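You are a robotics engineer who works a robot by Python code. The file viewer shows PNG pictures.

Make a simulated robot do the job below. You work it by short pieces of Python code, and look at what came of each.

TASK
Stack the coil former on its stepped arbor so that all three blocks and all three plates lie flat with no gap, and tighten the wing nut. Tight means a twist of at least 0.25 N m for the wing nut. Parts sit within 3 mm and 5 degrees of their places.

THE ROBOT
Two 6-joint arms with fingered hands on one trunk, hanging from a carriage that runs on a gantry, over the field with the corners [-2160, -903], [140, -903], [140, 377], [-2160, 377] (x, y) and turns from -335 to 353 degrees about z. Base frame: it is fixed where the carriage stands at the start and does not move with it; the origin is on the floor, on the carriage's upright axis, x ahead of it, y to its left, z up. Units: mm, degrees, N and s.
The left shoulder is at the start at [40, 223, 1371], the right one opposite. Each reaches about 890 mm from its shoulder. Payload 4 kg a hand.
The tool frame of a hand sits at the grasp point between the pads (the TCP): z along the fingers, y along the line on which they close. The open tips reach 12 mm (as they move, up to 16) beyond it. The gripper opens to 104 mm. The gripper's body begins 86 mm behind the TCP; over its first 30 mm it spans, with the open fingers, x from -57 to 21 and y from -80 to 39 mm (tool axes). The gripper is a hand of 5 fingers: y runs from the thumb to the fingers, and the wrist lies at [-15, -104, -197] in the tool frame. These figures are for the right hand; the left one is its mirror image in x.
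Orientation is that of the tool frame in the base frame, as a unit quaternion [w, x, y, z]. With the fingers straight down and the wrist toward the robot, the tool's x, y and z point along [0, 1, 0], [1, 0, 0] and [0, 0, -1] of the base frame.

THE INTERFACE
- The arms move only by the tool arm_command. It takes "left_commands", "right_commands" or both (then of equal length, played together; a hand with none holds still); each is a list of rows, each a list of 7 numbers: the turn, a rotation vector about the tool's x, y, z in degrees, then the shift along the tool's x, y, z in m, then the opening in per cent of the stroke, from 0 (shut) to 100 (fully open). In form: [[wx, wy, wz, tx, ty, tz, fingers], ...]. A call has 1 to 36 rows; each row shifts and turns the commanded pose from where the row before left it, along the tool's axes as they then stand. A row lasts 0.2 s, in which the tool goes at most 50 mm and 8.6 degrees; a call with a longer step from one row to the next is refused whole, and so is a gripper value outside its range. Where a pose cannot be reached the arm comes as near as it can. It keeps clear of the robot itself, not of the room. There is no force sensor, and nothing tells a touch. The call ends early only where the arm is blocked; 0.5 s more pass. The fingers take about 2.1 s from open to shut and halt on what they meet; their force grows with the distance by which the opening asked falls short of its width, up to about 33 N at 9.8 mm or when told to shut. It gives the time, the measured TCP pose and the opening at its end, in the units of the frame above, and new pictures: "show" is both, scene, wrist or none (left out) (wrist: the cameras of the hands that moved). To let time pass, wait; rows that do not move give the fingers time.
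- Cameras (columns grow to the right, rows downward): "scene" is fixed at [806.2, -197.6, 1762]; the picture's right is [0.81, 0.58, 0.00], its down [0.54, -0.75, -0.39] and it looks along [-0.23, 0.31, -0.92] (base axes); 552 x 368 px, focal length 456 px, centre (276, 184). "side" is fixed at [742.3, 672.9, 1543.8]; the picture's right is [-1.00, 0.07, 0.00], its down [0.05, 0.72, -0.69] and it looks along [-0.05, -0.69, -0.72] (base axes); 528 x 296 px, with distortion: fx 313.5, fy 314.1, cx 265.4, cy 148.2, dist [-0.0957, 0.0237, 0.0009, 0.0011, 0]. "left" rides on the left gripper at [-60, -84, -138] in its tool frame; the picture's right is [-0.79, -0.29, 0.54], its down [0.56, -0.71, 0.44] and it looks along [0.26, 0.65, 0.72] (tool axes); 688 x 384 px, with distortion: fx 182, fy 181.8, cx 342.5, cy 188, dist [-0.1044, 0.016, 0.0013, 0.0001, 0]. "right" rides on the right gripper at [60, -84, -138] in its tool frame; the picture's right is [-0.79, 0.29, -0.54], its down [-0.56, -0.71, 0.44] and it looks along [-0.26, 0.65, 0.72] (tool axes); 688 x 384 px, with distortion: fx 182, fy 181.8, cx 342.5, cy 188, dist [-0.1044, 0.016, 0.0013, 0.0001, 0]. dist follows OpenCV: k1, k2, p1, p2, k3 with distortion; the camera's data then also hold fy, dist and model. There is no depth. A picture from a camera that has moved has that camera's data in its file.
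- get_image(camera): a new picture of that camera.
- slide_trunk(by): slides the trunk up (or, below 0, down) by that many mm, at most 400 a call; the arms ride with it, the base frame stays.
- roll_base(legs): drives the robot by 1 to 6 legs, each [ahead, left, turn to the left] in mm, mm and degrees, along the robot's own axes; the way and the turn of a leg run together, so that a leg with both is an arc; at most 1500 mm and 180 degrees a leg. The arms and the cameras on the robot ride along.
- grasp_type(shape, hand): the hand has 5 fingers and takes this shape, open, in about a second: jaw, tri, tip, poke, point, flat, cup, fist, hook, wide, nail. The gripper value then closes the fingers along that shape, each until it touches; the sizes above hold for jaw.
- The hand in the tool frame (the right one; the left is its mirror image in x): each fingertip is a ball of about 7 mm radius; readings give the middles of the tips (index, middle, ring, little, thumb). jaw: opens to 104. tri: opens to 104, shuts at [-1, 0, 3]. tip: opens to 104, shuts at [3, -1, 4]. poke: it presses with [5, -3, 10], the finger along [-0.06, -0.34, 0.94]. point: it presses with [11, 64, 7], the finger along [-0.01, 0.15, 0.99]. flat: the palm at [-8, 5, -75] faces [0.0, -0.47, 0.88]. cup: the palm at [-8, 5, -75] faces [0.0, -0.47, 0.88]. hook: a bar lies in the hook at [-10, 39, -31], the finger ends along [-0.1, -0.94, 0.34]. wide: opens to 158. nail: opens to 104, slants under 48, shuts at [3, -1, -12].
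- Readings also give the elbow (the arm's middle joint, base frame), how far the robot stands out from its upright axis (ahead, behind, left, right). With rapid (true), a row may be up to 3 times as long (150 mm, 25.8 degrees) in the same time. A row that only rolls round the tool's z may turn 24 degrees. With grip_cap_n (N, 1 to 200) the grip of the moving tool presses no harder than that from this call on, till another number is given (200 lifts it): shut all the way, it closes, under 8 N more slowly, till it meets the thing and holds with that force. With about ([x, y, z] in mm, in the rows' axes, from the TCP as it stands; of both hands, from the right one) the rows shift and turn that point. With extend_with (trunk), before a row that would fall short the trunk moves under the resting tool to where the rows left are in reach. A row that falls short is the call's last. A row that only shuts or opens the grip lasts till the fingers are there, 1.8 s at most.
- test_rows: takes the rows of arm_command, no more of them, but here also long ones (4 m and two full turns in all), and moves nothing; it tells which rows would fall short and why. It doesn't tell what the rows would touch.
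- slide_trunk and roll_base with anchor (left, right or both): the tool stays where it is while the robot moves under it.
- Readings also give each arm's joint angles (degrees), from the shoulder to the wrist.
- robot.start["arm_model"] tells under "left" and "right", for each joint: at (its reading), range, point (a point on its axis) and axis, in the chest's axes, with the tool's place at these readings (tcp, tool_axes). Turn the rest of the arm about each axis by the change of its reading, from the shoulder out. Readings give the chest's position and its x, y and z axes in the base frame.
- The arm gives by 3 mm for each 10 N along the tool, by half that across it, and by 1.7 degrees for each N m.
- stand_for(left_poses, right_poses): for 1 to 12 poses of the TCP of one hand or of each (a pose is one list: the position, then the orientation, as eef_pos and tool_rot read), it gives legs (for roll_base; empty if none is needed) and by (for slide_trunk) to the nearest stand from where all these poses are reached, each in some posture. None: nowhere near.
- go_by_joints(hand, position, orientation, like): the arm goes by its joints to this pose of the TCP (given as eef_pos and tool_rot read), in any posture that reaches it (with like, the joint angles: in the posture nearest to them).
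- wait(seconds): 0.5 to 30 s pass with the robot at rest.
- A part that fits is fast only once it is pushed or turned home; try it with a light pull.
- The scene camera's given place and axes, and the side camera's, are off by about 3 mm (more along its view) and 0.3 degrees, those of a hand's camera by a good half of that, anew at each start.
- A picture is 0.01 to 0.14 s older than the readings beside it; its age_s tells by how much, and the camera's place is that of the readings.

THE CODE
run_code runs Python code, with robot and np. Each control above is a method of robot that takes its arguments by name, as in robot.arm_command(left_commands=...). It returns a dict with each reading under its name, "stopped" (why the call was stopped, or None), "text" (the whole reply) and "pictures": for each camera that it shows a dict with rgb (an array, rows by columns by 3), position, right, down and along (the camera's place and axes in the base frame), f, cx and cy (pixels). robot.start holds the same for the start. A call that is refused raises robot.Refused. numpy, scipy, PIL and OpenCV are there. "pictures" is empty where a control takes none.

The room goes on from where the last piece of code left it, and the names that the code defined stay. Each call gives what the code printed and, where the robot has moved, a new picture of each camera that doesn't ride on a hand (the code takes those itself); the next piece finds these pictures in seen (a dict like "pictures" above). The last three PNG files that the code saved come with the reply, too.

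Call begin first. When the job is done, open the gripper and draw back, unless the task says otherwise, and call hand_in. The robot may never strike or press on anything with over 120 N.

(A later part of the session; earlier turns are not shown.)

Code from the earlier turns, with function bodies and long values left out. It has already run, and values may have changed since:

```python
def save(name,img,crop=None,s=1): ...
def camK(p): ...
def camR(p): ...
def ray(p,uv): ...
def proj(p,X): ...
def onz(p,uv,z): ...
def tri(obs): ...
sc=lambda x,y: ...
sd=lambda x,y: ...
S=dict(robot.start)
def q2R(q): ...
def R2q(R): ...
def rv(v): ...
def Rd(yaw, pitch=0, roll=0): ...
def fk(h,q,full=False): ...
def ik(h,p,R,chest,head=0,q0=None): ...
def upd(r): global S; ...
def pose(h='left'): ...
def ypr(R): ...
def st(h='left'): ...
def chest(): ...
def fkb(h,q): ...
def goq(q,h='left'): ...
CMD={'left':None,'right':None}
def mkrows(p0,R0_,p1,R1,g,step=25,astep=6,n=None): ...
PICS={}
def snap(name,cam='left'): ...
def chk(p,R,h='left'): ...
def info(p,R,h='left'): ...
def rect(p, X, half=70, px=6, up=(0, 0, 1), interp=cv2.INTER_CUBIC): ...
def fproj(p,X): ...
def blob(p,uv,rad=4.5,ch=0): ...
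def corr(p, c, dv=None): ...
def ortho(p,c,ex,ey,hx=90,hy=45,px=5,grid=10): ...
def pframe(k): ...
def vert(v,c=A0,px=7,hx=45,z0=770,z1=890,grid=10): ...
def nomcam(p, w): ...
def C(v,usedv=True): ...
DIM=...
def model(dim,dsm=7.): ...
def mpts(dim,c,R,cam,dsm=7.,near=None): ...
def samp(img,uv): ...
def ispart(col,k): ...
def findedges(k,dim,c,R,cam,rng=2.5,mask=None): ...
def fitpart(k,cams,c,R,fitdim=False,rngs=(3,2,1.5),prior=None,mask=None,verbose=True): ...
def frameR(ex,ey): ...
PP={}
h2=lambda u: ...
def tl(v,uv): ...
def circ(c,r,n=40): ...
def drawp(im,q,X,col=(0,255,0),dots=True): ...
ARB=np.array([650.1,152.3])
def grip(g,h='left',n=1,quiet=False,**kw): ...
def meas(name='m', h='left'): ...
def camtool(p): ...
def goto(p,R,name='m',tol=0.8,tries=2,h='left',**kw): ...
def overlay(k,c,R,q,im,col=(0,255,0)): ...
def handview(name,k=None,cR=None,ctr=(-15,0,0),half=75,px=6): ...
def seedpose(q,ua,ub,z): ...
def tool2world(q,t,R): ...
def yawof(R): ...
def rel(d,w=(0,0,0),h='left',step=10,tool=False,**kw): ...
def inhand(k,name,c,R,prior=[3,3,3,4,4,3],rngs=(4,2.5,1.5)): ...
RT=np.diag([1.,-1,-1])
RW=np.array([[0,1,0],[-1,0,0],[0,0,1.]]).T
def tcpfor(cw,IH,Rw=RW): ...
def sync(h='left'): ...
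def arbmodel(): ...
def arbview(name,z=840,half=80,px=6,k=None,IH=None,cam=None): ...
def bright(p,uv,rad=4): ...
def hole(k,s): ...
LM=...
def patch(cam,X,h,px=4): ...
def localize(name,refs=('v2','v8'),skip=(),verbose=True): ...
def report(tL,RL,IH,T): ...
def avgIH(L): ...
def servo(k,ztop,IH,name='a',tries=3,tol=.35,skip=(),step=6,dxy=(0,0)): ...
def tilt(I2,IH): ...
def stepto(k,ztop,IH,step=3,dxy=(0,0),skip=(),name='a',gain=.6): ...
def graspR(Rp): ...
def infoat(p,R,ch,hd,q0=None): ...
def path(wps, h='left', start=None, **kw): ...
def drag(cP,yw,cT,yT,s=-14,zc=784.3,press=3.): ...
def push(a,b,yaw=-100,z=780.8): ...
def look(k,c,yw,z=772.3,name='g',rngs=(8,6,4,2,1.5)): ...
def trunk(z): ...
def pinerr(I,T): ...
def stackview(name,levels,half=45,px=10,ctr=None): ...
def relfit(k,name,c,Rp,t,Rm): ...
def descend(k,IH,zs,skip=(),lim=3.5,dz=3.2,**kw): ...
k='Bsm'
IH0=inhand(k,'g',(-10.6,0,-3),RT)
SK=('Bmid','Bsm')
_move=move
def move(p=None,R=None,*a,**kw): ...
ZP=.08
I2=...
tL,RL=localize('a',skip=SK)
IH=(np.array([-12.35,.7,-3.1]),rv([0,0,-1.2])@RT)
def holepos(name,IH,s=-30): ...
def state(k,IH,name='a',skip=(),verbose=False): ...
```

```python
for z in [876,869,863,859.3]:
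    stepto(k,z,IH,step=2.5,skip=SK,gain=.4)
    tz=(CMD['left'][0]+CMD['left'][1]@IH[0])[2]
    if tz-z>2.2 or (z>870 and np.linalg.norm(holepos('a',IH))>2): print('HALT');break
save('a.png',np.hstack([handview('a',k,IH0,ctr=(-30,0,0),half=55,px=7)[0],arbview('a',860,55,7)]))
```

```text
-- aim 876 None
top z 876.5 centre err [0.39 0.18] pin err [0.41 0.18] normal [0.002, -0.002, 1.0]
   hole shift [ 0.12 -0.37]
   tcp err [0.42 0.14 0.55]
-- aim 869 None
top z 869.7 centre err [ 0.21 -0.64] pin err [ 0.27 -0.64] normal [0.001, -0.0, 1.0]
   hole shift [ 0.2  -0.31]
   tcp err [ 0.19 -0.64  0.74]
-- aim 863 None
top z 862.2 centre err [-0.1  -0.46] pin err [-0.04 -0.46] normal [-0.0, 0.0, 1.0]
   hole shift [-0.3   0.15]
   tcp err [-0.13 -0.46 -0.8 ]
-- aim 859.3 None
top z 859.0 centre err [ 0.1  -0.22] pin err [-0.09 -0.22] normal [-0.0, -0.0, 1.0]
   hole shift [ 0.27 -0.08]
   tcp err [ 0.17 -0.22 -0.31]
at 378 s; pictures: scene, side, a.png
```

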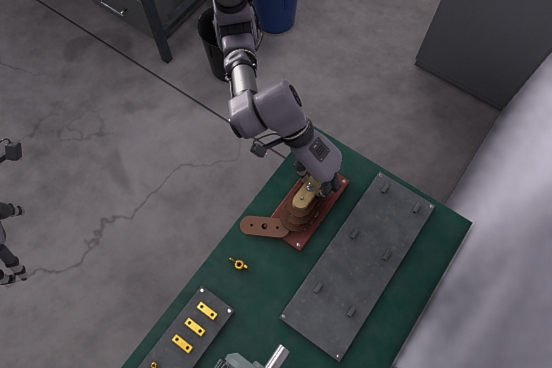

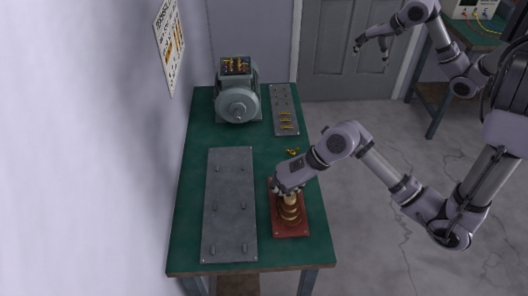

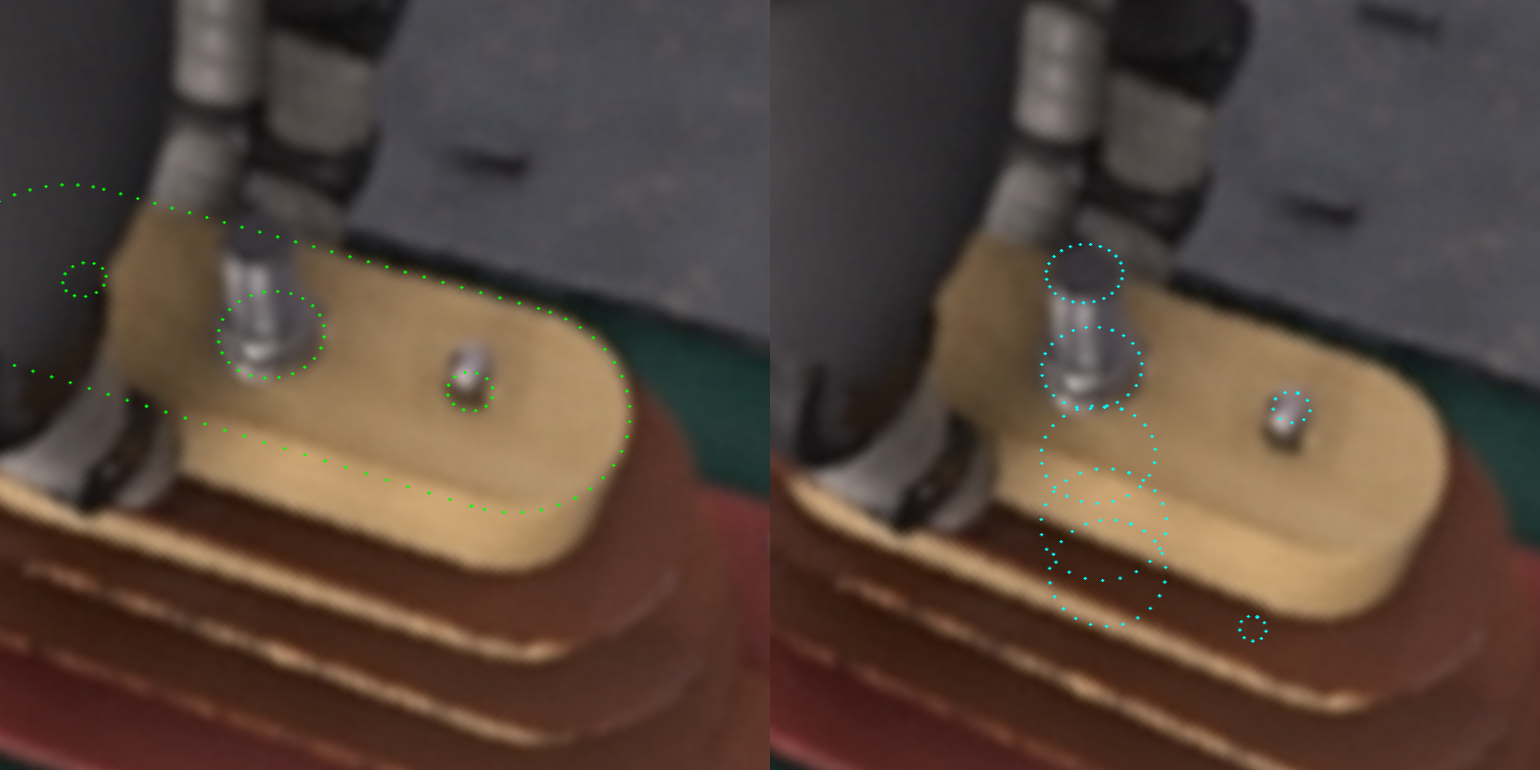

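```python
grip(52)
sync();rel((0,0,55),step=20)
k='Psm';c,Rp=PP[k];Rg=Rp@RT@rv([-1,0,0]);pg=c+4*Rp[:,0]+1.3*Rp[:,2];print(pg,ypr(Rg))
ch,hd=chest();print(ch,hd)
for x_,y,z,h_ in [(127,194,1283,-45),(127,194,1340,-45),(60,220,1330,-45),(40,200,1300,-45),(60,240,1320,-50)]:
    cc=[x_,y,z];print(cc,h_)
    for p_,R_ in [(pg,Rg),(pg+[-10,-24,125],Rd(-63)),((650,156,895),Rd(0)),((650,156,865),Rd(0))]: print('  ',infoat(p_,R_,cc,h_,[0,10,0,110,10,-80,0]))
```

```text
52 open 53.2 [[-8.5, 33.9, 3.8], [9.7, 34.5, 4.0], [26.5, -7.6, -55.7], [41.1, -9.9, -61.8], [-0.4, -35.0, 2.5]] [649.3, 164.2, 854.9] None
t 381.1 left [648.2 165.  910.2] yaw,zx,zy [-1.62  0.08 -0.08] open 53.0 q [-4.7, 2.7, 0.0, 128.8, -22.3, -95.6, 36.4] stop None
[605.84  49.17 775.64] [-63.04   6.62   6.41]
[ 128.3  192.7 1282.6] -44.975691227800056
[127, 194, 1283] -45
   q [ -5.  -7.   0. 109.  -2. -69. -24.] e 0 m 16 elbow [282. 293. 940.] wrist [549. 127. 978.]
   q [  4.  -8.   0. 125.   4. -93. -18.] e 0 m 15 elbow [317. 255. 944.] wrist [ 562.  125. 1098.]
   q [ -4.   0.   0. 125. -25. -92.  37.] e 0 m 19 elbow [316. 320. 938.] wrist [ 546.  171. 1092.]
   q [ -7.   0.   0. 121. -25. -87.  40.] e 0 m 23 elbow [306. 331. 938.] wrist [ 546.  171. 1062.]
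[127, 194, 1340] -45
   q [ -6.  -6.   0.  99.  -2. -58. -23.] e 0 m 17 elbow [285. 300. 997.] wrist [549. 127. 978.]
   q [ -1.  -7.   0. 118.   6. -82. -19.] e 0 m 16 elbow [303. 278. 998.] wrist [ 562.  125. 1098.]
   q [ -9.   0.   0. 117. -25. -82.  43.] e 0 m 23 elbow [298. 338. 995.] wrist [ 546.  171. 1092.]
   q [-10.   0.   0. 113. -26. -76.  45.] e 0 m 23 elbow [293. 344. 996.] wrist [ 546.  171. 1062.]
[60, 220, 1330] -45
   q [  5.  -1.   0.  89.   3. -59. -22.] e 0 m 22 elbow [286. 302. 990.] wrist [549. 127. 978.]
   q [ 10.   1.   0. 107.  11. -81. -16.] e 0 m 24 elbow [310. 290. 996.] wrist [ 562.  125. 1098.]
   q [  2.   6.   0. 108. -20. -83.  44.] e 0 m 29 elbow [303. 343. 989.] wrist [ 546.  171. 1092.]
   q [  1.   6.   0. 103. -21. -78.  46.] e 0 m 29 elbow [296. 347. 988.] wrist [ 546.  171. 1062.]
[40, 200, 1300] -45
   q [  5.   4.   0.  94.   7. -64. -21.] e 0 m 27 elbow [285. 302. 961.] wrist [549. 127. 978.]
   q [ 11.   7.   0. 111.  17. -86. -13.] e 0 m 29 elbow [322. 291. 970.] wrist [ 562.  125. 1098.]
   q [  4.  13.   0. 111. -14. -88.  44.] e 0 m 27 elbow [316. 346. 967.] wrist [ 546.  171. 1092.]
   q [  2.  12.   0. 107. -15. -83.  46.] e 0 m 32 elbow [305. 350. 964.] wrist [ 546.  171. 1062.]
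[60, 240, 1320] -50
   q [  3.   3.   0.  92.   3. -60. -16.] e 0 m 26 elbow [301. 324. 979.] wrist [549. 127. 978.]
   q [  8.   5.   0. 110.  13. -82. -10.] e 0 m 28 elbow [332. 314. 985.] wrist [ 562.  125. 1098.]
   q [  0.  11.   0. 111. -18. -87.  49.] e 0 m 28 elbow [327. 369. 982.] wrist [ 546.  171. 1092.]
   q [ -1.  10.   0. 106. -19. -82.  51.] e 0 m 33 elbow [318. 372. 981.] wrist [ 546.  171. 1062.]
at 381 s; pictures: scene, side
```

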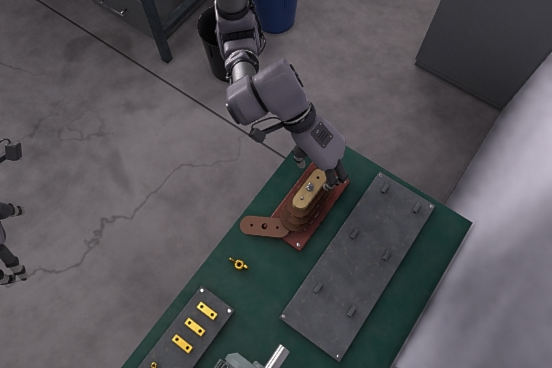

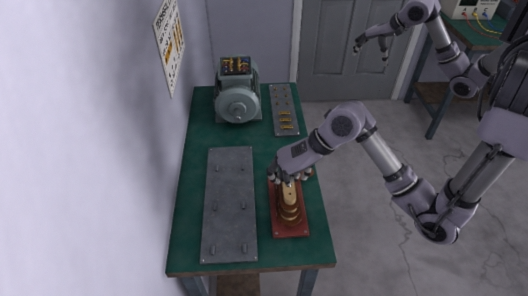

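```python
meas('r1');localize('r1',skip=SK)
fitpart('Bsm',[C('r1')],(ARB[0],ARB[1],859),RW,prior=[1,1,3,3,3,3])
r=upd(robot.roll_base(legs=[[-64,-54,0]]));print(S['robot x, y, heading'],S['stopped']);trunk(1302)
move(pg+[-20,-20,135],Rd(-63),frm='cmd',g=55)
move(pg+Rp[:,2]*80,Rg,frm='cmd');meas('h0')
t,Rm=goto(pg+Rp[:,2]*30,Rg,'h',tries=1,step=12)
c2,R2,_,_=fitpart(k,[C('h0'),C('h')],c,Rp,prior=[3,3,2,2,2,2]);print(c2-c,'in tool',Rm.T@(c2-t),(Rm.T@R2)[:,2])
ct,Rt=relfit(k,'h',c,Rp,t,Rm)
save('a.png',handview('h',k,(ct,Rt),(-5,0,25),85,5)[0]);save('b.png',PICS['r1']['rgb'],None,2)
```

```text
loc [ 0.    0.    0.    0.13  0.05 -0.16] ['scr1', 'scr3', 'Psm_a', 'Psm_b'] rms 0.15
Bsm c [649.82 152.56 858.83] yaw 89.49 n [-0.105, -0.002, 0.995] dim [104.7  34.1  15.3  20. ] dsm 5.4 N [107] medres 0.19 sd [0.32 0.12 0.48 0.75 0.58 0.23]
[50.9, 199.6, -45.2] None
chest [46.1, 201.5, 1301.5] None
t 387.1 left [583.5  29.2 910.3] yaw,zx,zy [-62.93  -0.36   0.03] open 56.5 q [9.6, 5.3, 0.0, 114.8, 15.5, -88.5, -12.4] stop None
t 388.1 left [597.   40.9 853.9] yaw,zx,zy [-63.22   6.5    6.36] open 56.5 q [6.8, 1.2, 0.0, 106.9, 4.7, -78.6, -20.5] stop None
goto [602.61  45.36 805.22] err [-0.33 -0.01 -0.63] [ 0.1  -0.17  0.16] q [4.9, 2.5, 0.0, 100.0, 6.1, -69.9, -20.9] None
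Psm c [602.17  47.77 775.82] yaw 26.08 n [-0.083, -0.141, 0.987] dim [115.4  43.6  13.4   4. ] dsm 6.3 N [102, 102] medres 0.27 sd [0.19 0.1  0.38 0.64 0.74 0.43]
[-0.27  0.2   2.08] in tool [-4.13 -1.06 29.83] [ 0.01  0.04 -1.  ]
Psm c [-3.72  1.19 32.59] yaw -0.17 n [-0.004, 0.018, -1.0] dim [115.4  43.6  13.4   4. ] dsm 6.0 N [103] medres 0.15 sd [0.1  0.18 0.33 0.15 0.15 0.16]
at 390 s; pictures: scene, side, a.png, b.png
```

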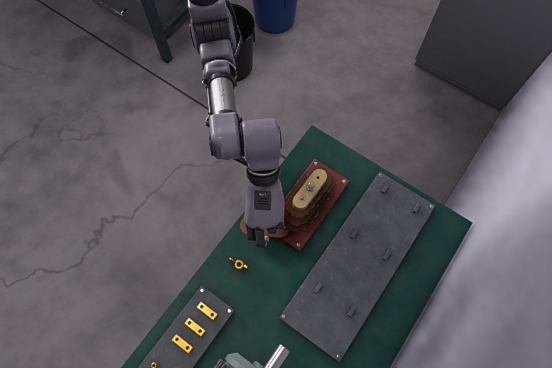

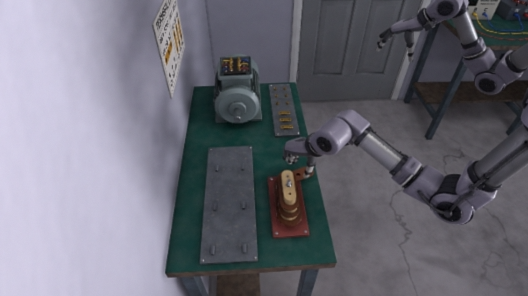

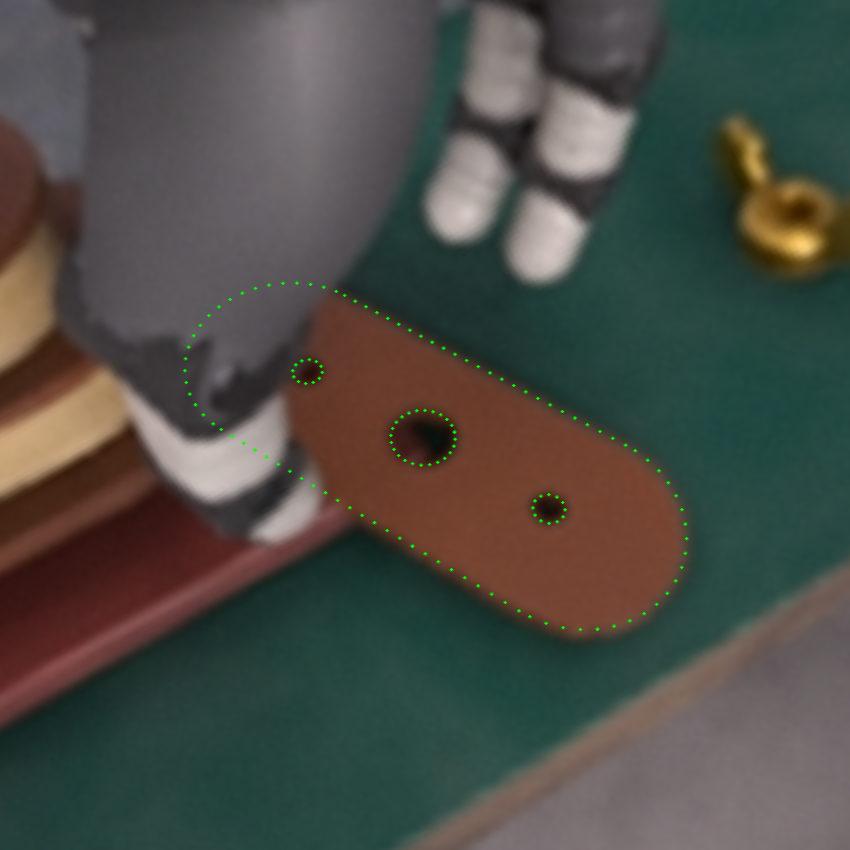

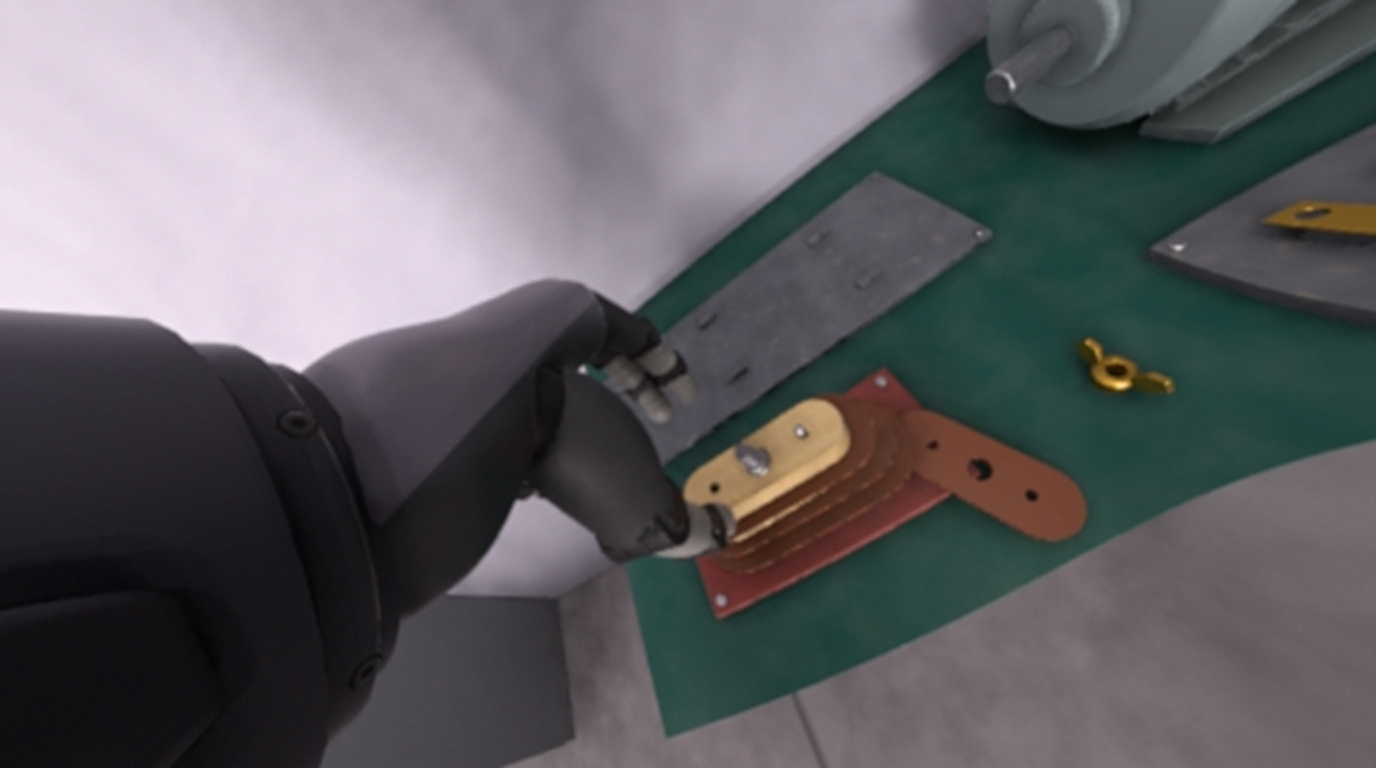

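```python
PICS['n1']=PICS['h'];PICS['n2']=PICS['h0']
CMD['left']=(t,Rm);rel((0,0.3,20),tool=True,step=7)
t,Rm=meas('h2');ct,Rt=relfit(k,'h2',c,Rp,t,Rm);print(Rm.T@(c-t),S['left_fingertips'])
save('a.png',handview('h2',k,(ct,Rt),(-5,0,10),85,5)[0])
```

```text
t 391.6 left [603.6  48.2 787. ] yaw,zx,zy [-63.22   6.5    6.36] open 56.5 q [4.5, 2.9, 0.0, 96.9, 6.6, -66.3, -21.3] stop None
Psm c [-3.36  1.23 13.01] yaw -0.26 n [-0.003, 0.018, -1.0] dim [115.4  43.6  13.4   4. ] dsm 6.0 N [90] medres 0.17 sd [0.08 0.23 0.37 0.15 0.17 0.21]
[-3.58  0.06 12.6 ] [[-9.6, 36.2, 3.9], [9.8, 35.8, 3.3], [26.5, -7.6, -55.7], [41.1, -9.9, -61.8], [0.0, -36.8, 2.6]]
at 392 s; pictures: scene, side, a.png
```

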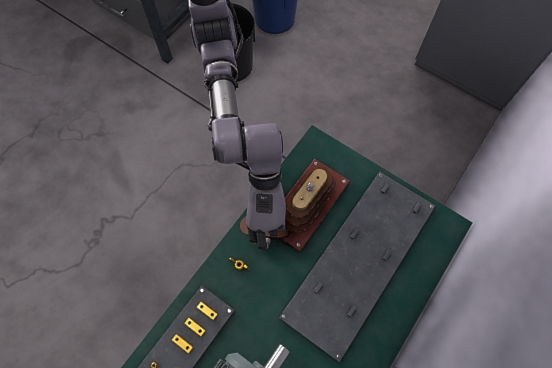

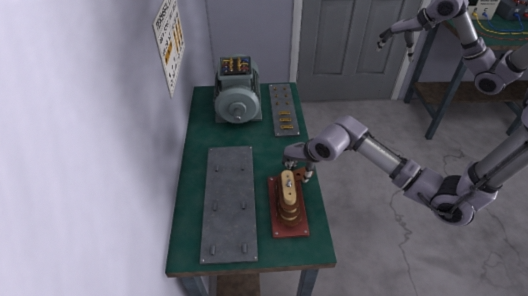

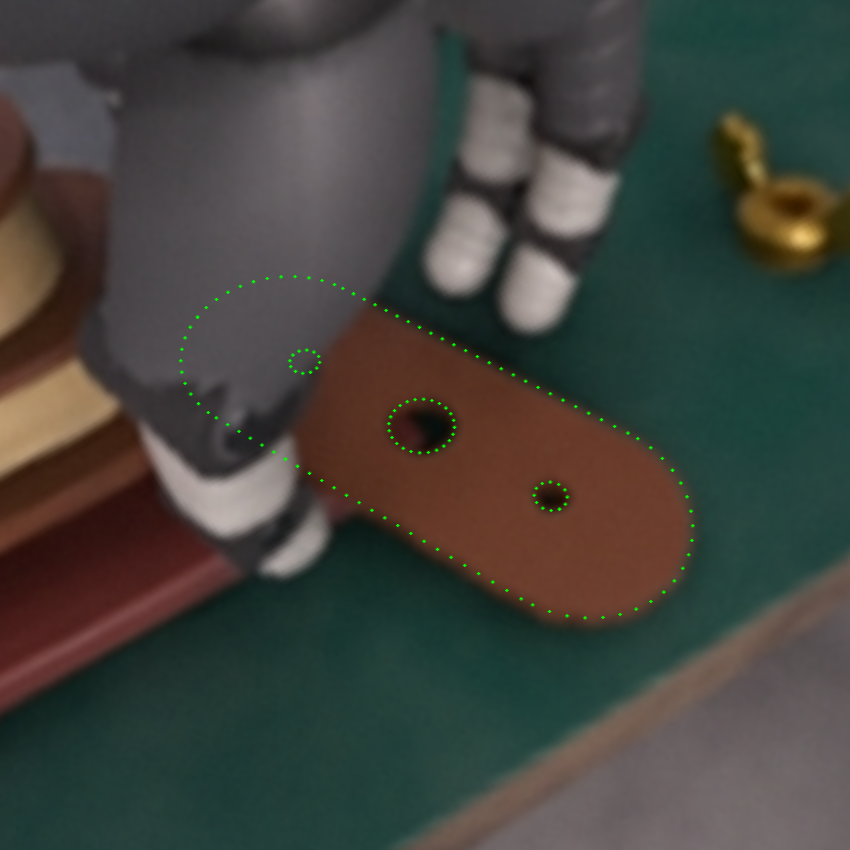

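```python
CMD['left']=(t,Rm);rel((0,0.7,11.7),tool=True,step=4)
t,Rm=meas('h2');ct,Rt=relfit(k,'h2',c,Rp,t,Rm);e=(ct+Rm.T@(c-t))/2;print(e,S['left_fingertips'])
if abs(e[2]-1.2)>.9:
    CMD['left']=(t,Rm);rel((0,0,(e[2]-1.2)*.8),tool=True);t,Rm=meas('h2');ct,Rt=relfit(k,'h2',c,Rp,t,Rm)
grip(31,grip_cap_n=12)
t,Rm=meas('g');IH0=inhand(k,'g',ct,Rt,prior=[3,3,1,2,2,3]);print(S['left_opening'],S['left_fingertips'])
save('a.png',handview('g',k,IH0,(-10,0,0),75,5.5)[0])
```

```text
t 393.2 left [605.9  47.6 775.3] yaw,zx,zy [-63.13   6.55   6.14] open 56.7 q [4.4, 3.1, 0.0, 94.9, 6.9, -64.2, -21.5] stop None
Psm c [-3.1   0.82  1.79] yaw -0.44 n [-0.005, 0.022, -1.0] dim [115.4  43.6  13.4   4. ] dsm 6.0 N [85] medres 0.14 sd [0.08 0.2  0.32 0.17 0.17 0.22]
[-3.02  0.12  1.25] [[-9.4, 35.9, 3.4], [9.8, 35.8, 3.3], [26.5, -7.6, -55.7], [41.1, -9.9, -61.8], [0.0, -36.8, 2.6]]
31 open 39.6 [[-8.1, 27.8, 3.8], [10.1, 27.0, 3.6], [25.9, -7.3, -61.0], [42.2, -10.0, -66.3], [0.2, -26.4, 3.2]] [605.5, 48.0, 774.8] None
Psm c [-2.87  1.22  0.58] yaw -1.90 n [-0.005, 0.02, -1.0] dim [115.4  43.6  13.4   4. ] dsm 6.2 N [74] medres 0.17 sd [0.12 0.38 0.56 0.5  0.83 0.68]
38.7 [[-7.8, 26.1, 3.7], [10.1, 27.0, 3.6], [27.3, -6.5, -64.4], [42.6, -8.7, -68.9], [1.2, -25.9, 3.2]]
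at 395 s; pictures: scene, side, a.png
```

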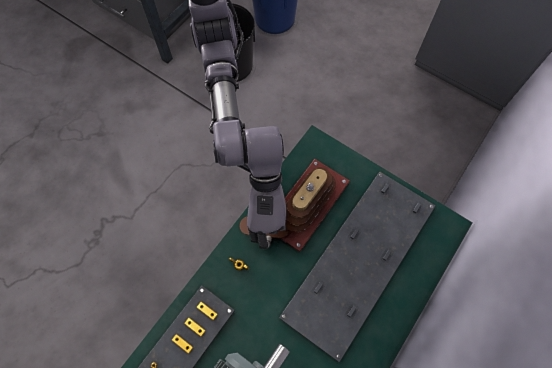

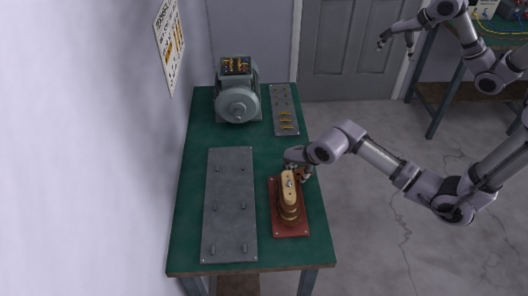

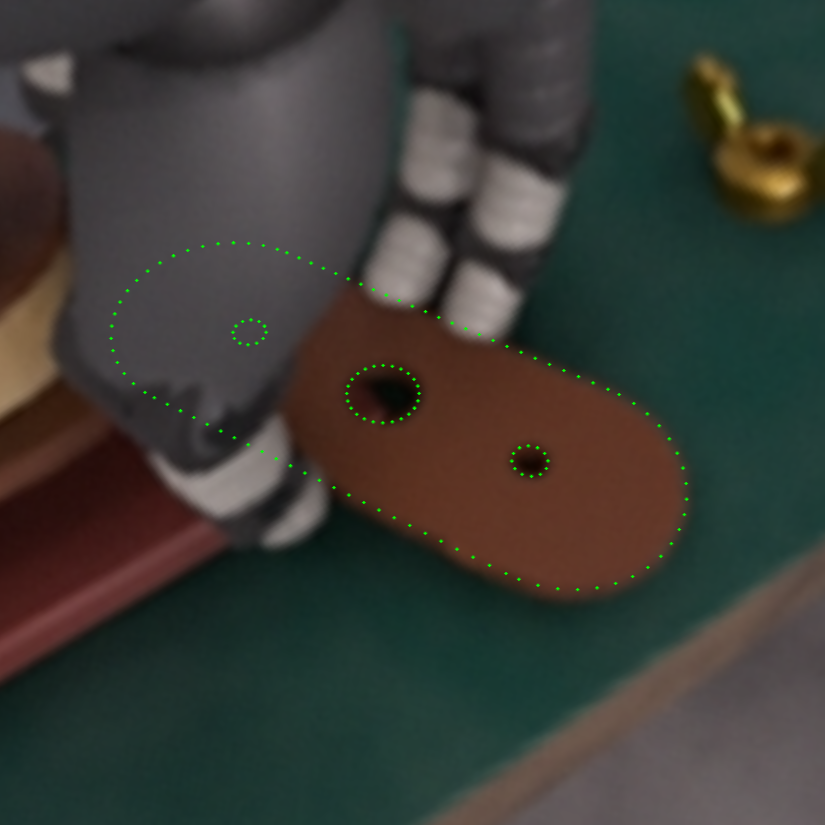

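```python
CMD['left']=(t,Rm)
path([(t+[0,0,2.5],Rm,1.5,6),(t+[-8,-26,3],Rm,4,6),(t+[-8,-26,22],Rm,5,6)])
I2=IH0
for i in range(2):
    t,Rm=meas('g2');I2=inhand(k,'g2',*I2);print(t+Rm@I2[0],S['left_opening'],S['left_fingertips'])
save('a.png',handview('g2',k,I2,(-10,0,0),75,5.5)[0])
```

```text
t 398.7 left [597.9  21.6 794.1] yaw,zx,zy [-63.23   6.53   6.25] open 38.2 q [7.0, -1.0, 0.0, 95.7, 2.9, -67.6, -21.7] stop None
Psm c [-3.29  1.85  1.42] yaw -0.79 n [0.011, 0.034, -0.999] dim [115.4  43.6  13.4   4. ] dsm 6.1 N [79] medres 0.10 sd [0.08 0.24 0.4  0.46 0.74 0.56]
[596.06  18.24 792.57] 38.4 [[-7.8, 26.1, 3.7], [10.1, 27.0, 3.6], [27.0, -5.1, -65.9], [42.7, -7.2, -69.8], [-0.1, -26.2, 3.5]]
Psm c [-3.2   2.26  2.03] yaw -0.65 n [0.012, 0.024, -1.0] dim [115.4  43.6  13.4   4. ] dsm 6.0 N [77] medres 0.10 sd [0.09 0.27 0.44 0.45 0.78 0.6 ]
[596.33  18.02 791.89] 38.4 [[-7.8, 26.1, 3.7], [10.1, 27.0, 3.6], [27.0, -5.1, -65.9], [42.7, -7.2, -69.8], [-0.1, -26.2, 3.5]]
at 400 s; pictures: scene, side, a.png
```

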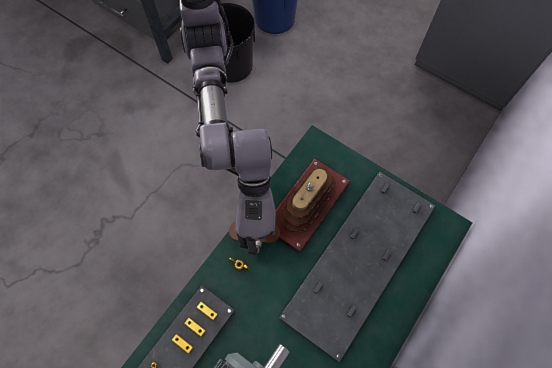

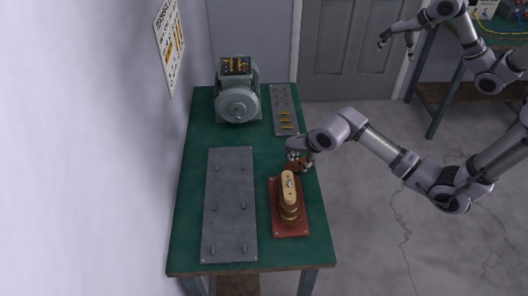

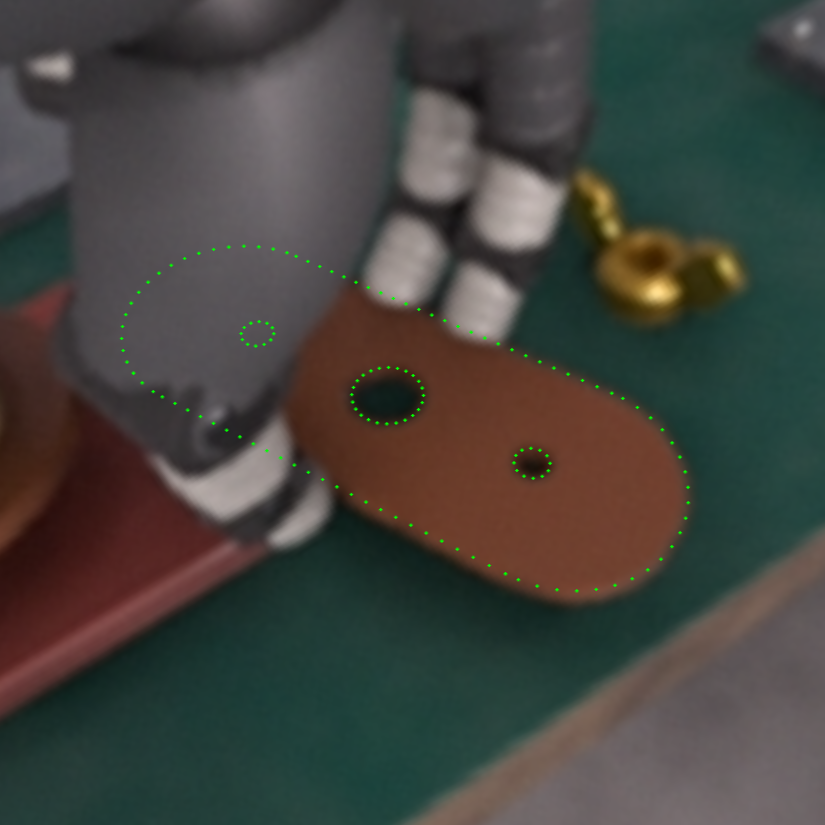

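```python
IH=(np.array([-3.3,1.4,.9]),rv([0,0,-.8])@rv([1.2,0,0])@RT);print(IH[1][:,2])
cr=C('r1')
LM['g2']=onz(cr,h2((979,233)),769.5);LM['pegA']=onz(cr,h2((738,375)),773);LM['pegB']=onz(cr,h2((869,280)),773);LM['nut_c']=onz(cr,h2((1115,372)),768);LM['t1']=onz(cr,h2((1178,247)),769.8)
_loc=localize
REFS=('r1',)
def localize(name,refs=None,skip=(),verbose=True): return _loc(name,refs or REFS,skip,verbose)
SK=('Bmid','Bsm','Psm')
CMD['left']=(t,Rm)
p1,R1=tcpfor((598,15,905),IH,rv([0,0,35]));move(p1,R1,frm='cmd',step=14,astep=4)
p,R=tcpfor((ARB[0],ARB[1],908),IH);info(p,R)
move(p,R,frm='cmd',step=14,astep=4)
p,R=tcpfor((ARB[0],ARB[1],891),IH);t,Rm=goto(p,R,'a',tries=1,step=6)
state(k,IH,skip=SK,verbose=True);print(holepos('g2',IH));inhand(k,'a',*IH)
save('a.png',np.hstack([handview('a',k,IH,ctr=(-20,0,0),half=55,px=7)[0],arbview('a',870,55,7)]))
```

```text
[ 0.    0.02 -1.  ]
t 401.7 left [601.7  18.  907.9] yaw,zx,zy [-55.81   0.85  -0.82] open 39.0 q [10.8, 2.6, 0.0, 111.3, 8.8, -84.2, -8.3] stop None
q [  3.19  11.57   0.   113.76 -15.11 -89.39  42.84] 0.0 25.6 elbow [315.66 344.77 966.62] wrist [ 540.43  172.04 1103.91] cam [ 561.03   96.8  1045.06]
t 405.5 left [648.6 156.  909. ] yaw,zx,zy [-0.81  1.14  0.32] open 38.0 q [3.2, 11.7, 0.0, 113.9, -15.1, -89.8, 42.6] stop None
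goto [648.73 155.62 891.87] err [-0.37  0.24 -0.59] [-0.23 -0.06  0.02] q [2.2, 11.2, 0.0, 111.8, -15.7, -86.8, 43.5] None
loc [ 0.02 -0.02 -0.06  0.02  0.12  0.11] ['scr1', 'scr3', 't1', 'g2', 'pegA', 'nut_c'] rms 0.63
top z 891.7 centre err [ 0.38 -0.16] pin err [ 0.34 -0.16] normal [0.001, -0.004, 1.0]
   hole shift [0.12 0.63]
[-0.46 -0.06  0.  ]
Psm c [-3.22  1.22 -0.06] yaw -2.91 n [-0.052, 0.043, -0.998] dim [115.4  43.6  13.4   4. ] dsm 6.5 N [65] medres 0.13 sd [0.14 0.34 0.46 0.56 0.81 0.69]
at 407 s; pictures: scene, side, a.png
```

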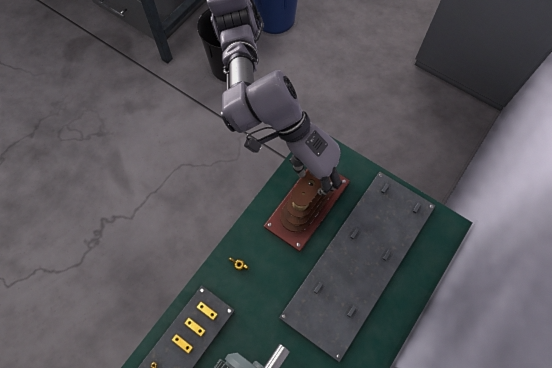

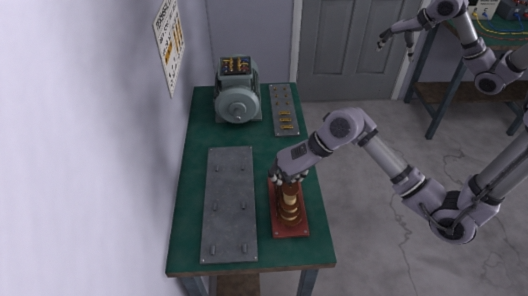

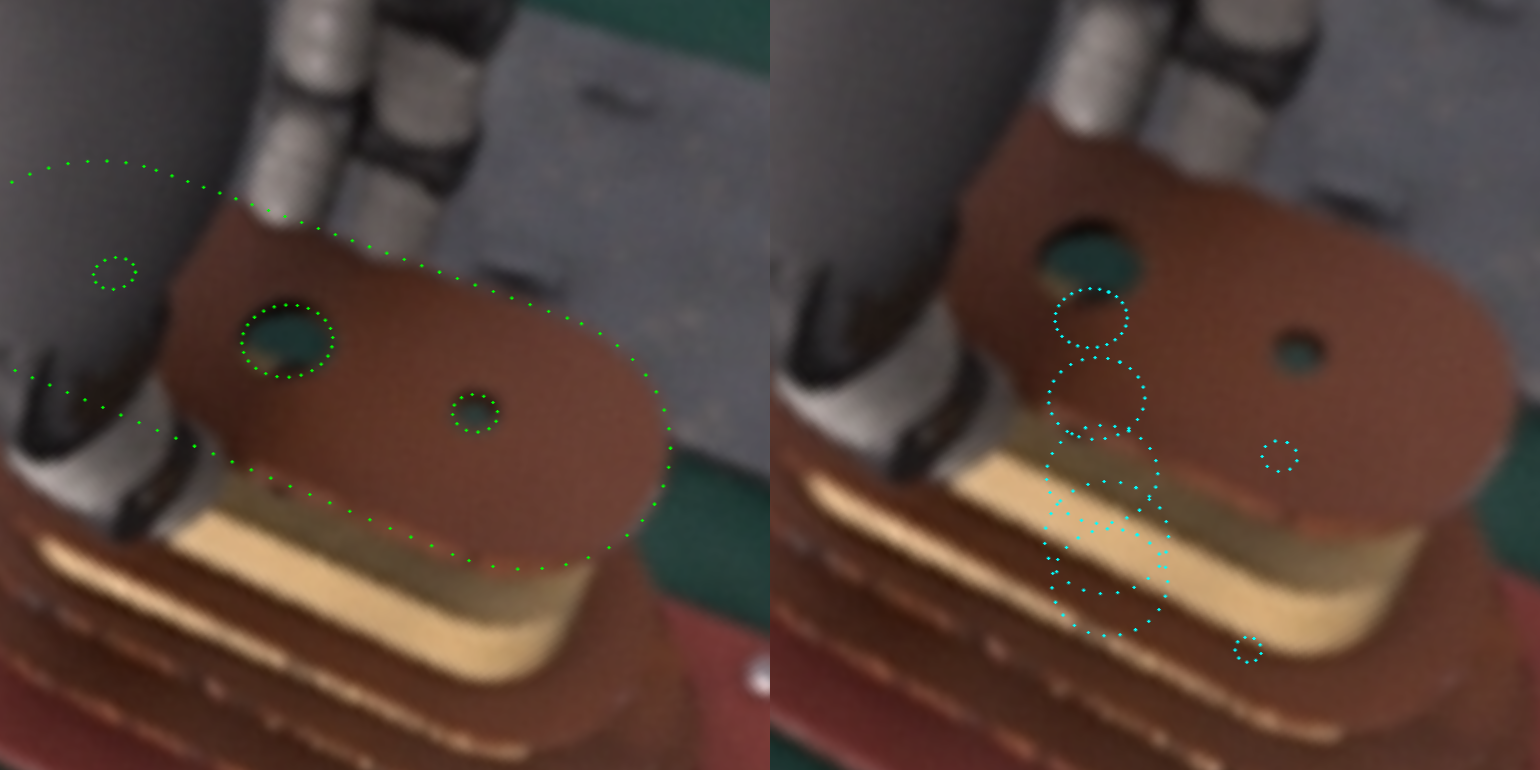

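```python
IH=(np.array([-3.3,1.5,.6]),rv([0,0,-1.0])@rv([1.2,0,0])@RT)
stepto(k,880,IH,step=2.5,skip=SK,gain=.4);im1=handview('a',k,IH,ctr=(-15,0,0),half=40,px=9)[0]
for i in range(3):
    stepto(k,874,IH,step=2.5,skip=SK,gain=.5)
    if np.abs(pinerr(IH,4)).max()<.55: break
im2=handview('a',k,IH,ctr=(-15,0,0),half=40,px=9)[0]
save('a.png',np.hstack([im1,im2]))
```

```text
-- aim 880 None
top z 880.3 centre err [0.21 0.8 ] pin err [0.28 0.8 ] normal [-0.002, 0.0, 1.0]
   hole shift [0.23 0.83]
   tcp err [0.19 0.8  0.29]
-- aim 874 None
top z 874.5 centre err [0.4  0.47] pin err [0.48 0.47] normal [-0.003, -0.0, 1.0]
   hole shift [0.2  0.82]
   tcp err [0.38 0.47 0.53]
at 411 s; pictures: scene, side, a.png
```

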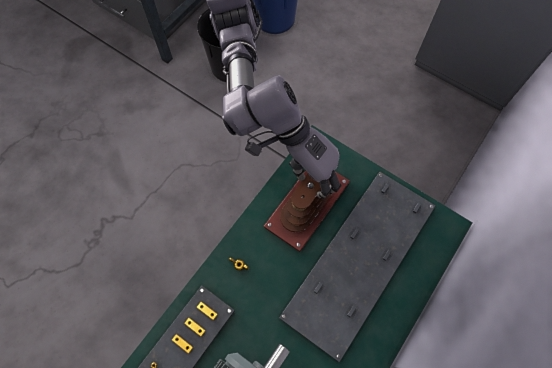

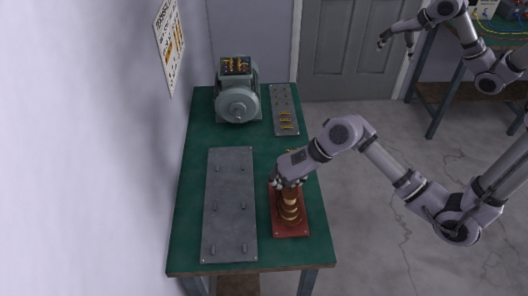

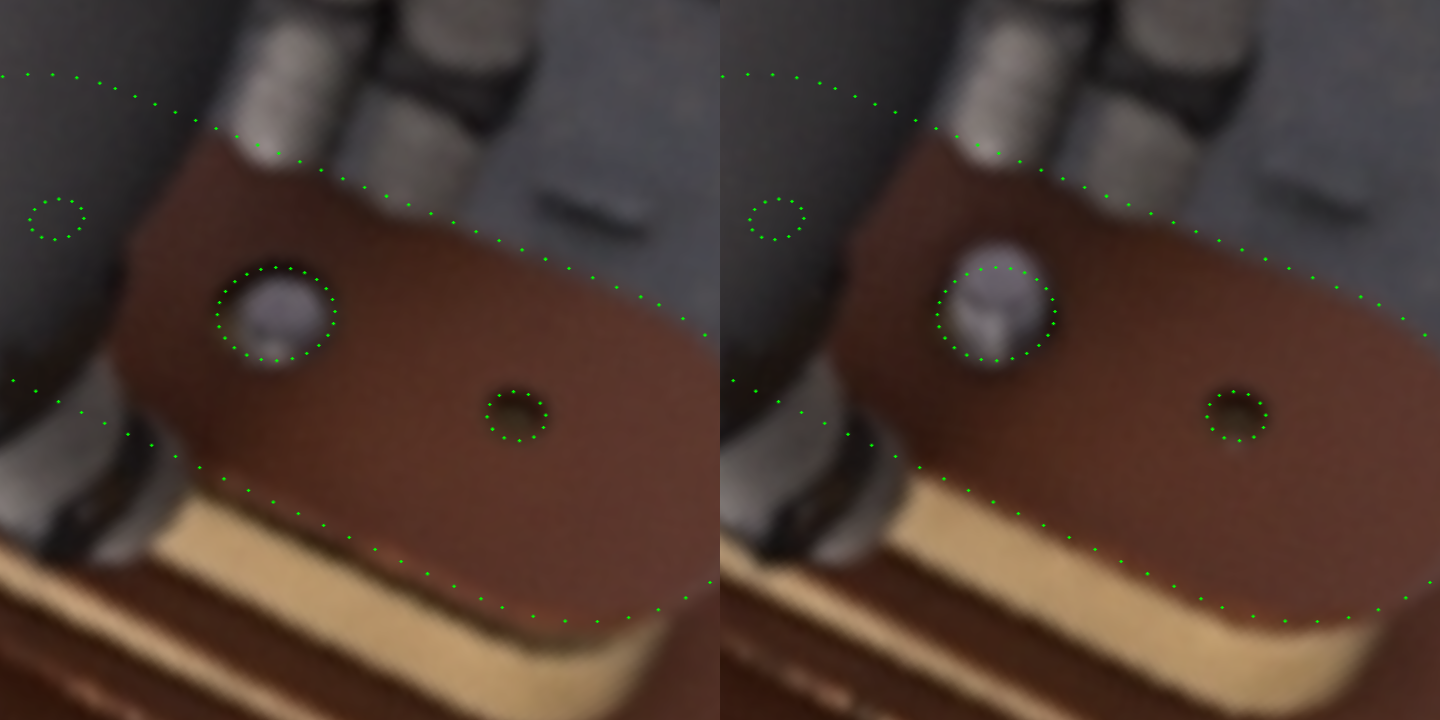

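```python
stepto(k,868,IH,step=2,skip=SK,gain=.5);im1=handview('a',k,IH,ctr=(-15,0,0),half=40,px=9)[0]
save('a.png',im1)
```

```text
-- aim 868 None
top z 868.5 centre err [0.11 0.21] pin err [0.18 0.21] normal [-0.002, 0.001, 1.0]
   hole shift [1.14 1.64]
   tcp err [0.1  0.21 0.52]
at 413 s; pictures: scene, side, a.png
```

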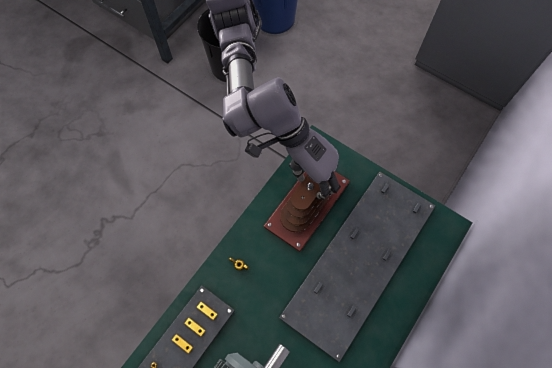

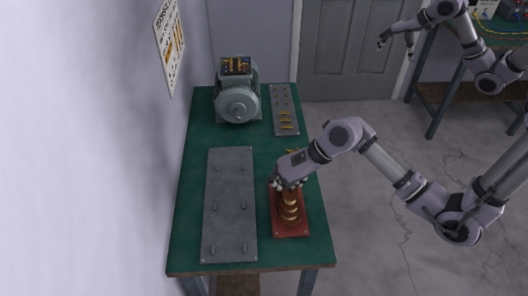

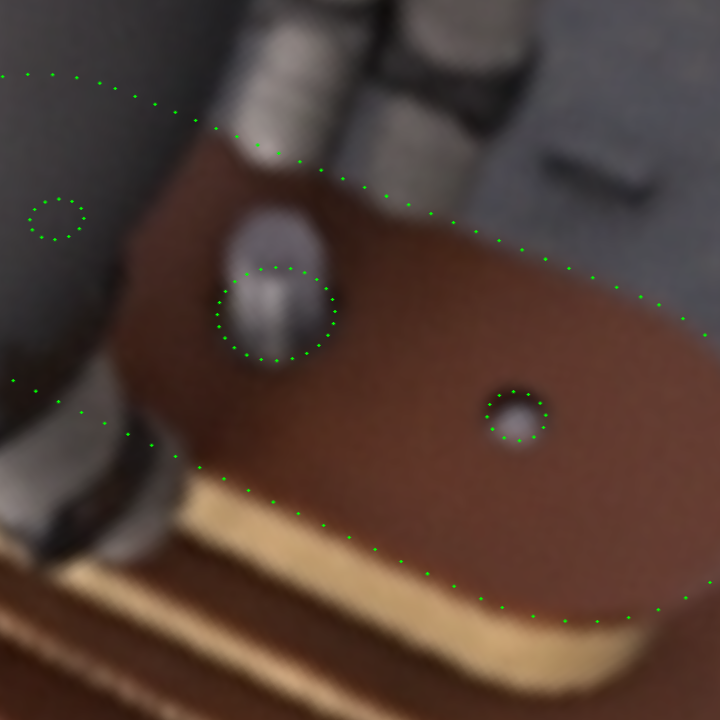

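```python
stepto(k,862.8,IH,step=1.5,skip=SK,gain=.4);im1=handview('a',k,IH,ctr=(-15,0,0),half=40,px=9)[0]
print(S['left_fingertips'])
save('a.png',im1)
```

```text
-- aim 862.8 None
top z 863.8 centre err [ 0.31 -0.14] pin err [ 0.39 -0.14] normal [-0.008, 0.002, 1.0]
   hole shift [2.13 0.15]
   tcp err [ 0.27 -0.13  0.99]
[[-7.9, 26.8, 4.0], [10.1, 27.0, 3.6], [27.0, -5.1, -65.9], [42.7, -7.2, -69.8], [1.4, -26.2, 2.2]]
at 415 s; pictures: scene, side, a.png
```

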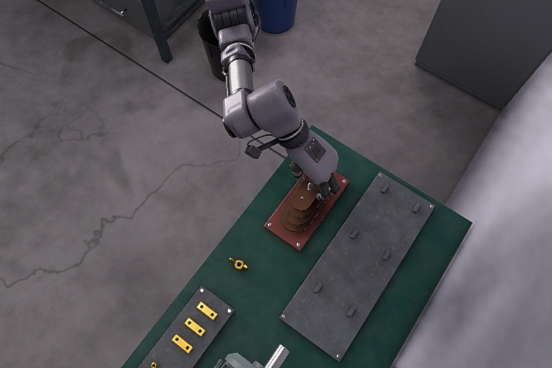

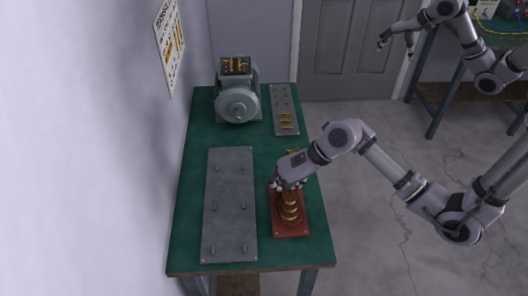

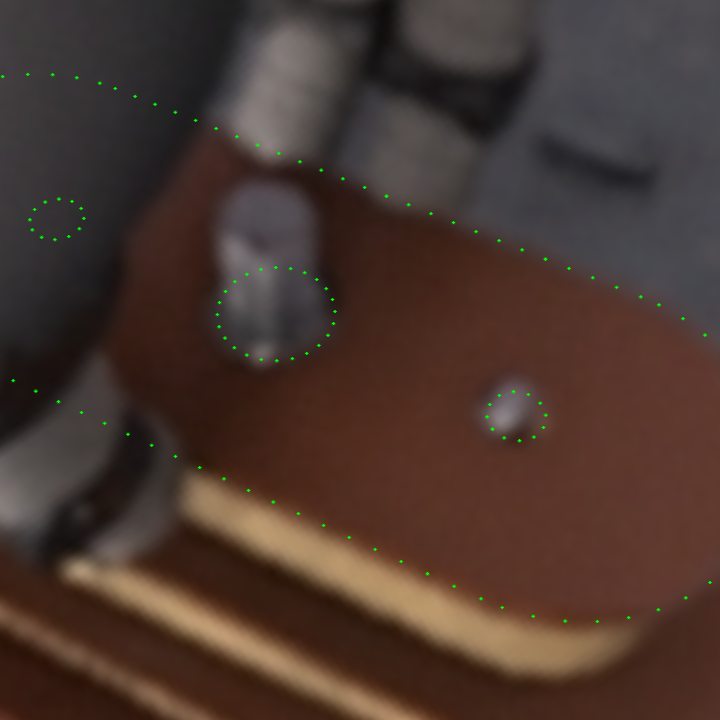

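```python
rel((0,0,-.7),step=1)
grip(54)
sync();rel((0,0,50),step=15)
meas('r2');localize('r2',skip=SK)
for pv,Rv in [((560,290,835),Rd(35,-45)),((560,270,835),Rd(25,-45)),((570,250,845),Rd(15,-45))]:
    info(np.array(pv,float),Rv)
    cam=tool2world(camtool(PICS['r2']),np.array(pv,float),Rv);print(fproj(cam,np.array([[650,152,880],[650,70,790],[650,235,790.]])))
print(S['left joints allow a turn about the tool\'s z of'] if 'left joints allow a turn about the tool\'s z of' in S else '')
ims=[rect(C(v),(607,-56,770),40,8)[0] for v in ['n0','n1','n2','v2','v5','c2']]
save('a.png',np.vstack([np.hstack(ims[:3]),np.hstack(ims[3:])])[::1],None,.8)
```

```text
t 414.9 left [649.5 155.1 864.3] yaw,zx,zy [-0.81  1.62 -0.17] open 39.1 q [0.2, 10.4, 0.0, 108.2, -16.8, -81.0, 45.3] stop None
54 open 55.5 [[-8.3, 34.7, 3.8], [10.4, 34.7, 4.6], [26.4, -7.0, -57.1], [42.2, -9.3, -62.8], [0.9, -36.3, 2.0]] [649.4, 155.3, 862.0] None
t 418.0 left [650.8 158.9 912.3] yaw,zx,zy [-0.81  1.38 -0.09] open 55.7 q [2.9, 12.3, 0.0, 114.6, -14.6, -89.8, 43.0] stop None
loc [-0.    0.01 -0.03 -0.63 -0.18 -0.17] ['scr1', 'scr3', 't1', 'g2', 'pegA', 'nut_c'] rms 0.42
q [-20.82  -1.46   0.    92.1  -86.97 -78.   107.55] 0.0 21.5 elbow [159.53 390.89 969.22] wrist [376.69 179.87 900.59] cam [465.83 150.81 873.18]
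[[ 482.63   64.67]
 [1381.53  -58.49]
 [ 447.3   196.26]]
q [-24.24  -1.21   0.    94.32 -90.26 -68.47 108.33] 0.0 21.8 elbow [146.7  405.87 975.38] wrist [360.35 193.38 900.59] cam [443.09 149.28 873.18]
[[443.67  94.59]
 [609.21 121.12]
 [420.4  203.57]]
q [-26.47   1.15   0.    97.57 -90.78 -59.28 107.29] 0.0 24.2 elbow [147.8  424.86 980.05] wrist [360.08 209.21 910.6 ] cam [433.9  151.42 883.18]
[[418.79 124.86]
 [542.86 151.46]
 [400.24 222.52]]
[140.0, -60.0]
at 419 s; pictures: scene, side, a.png
```

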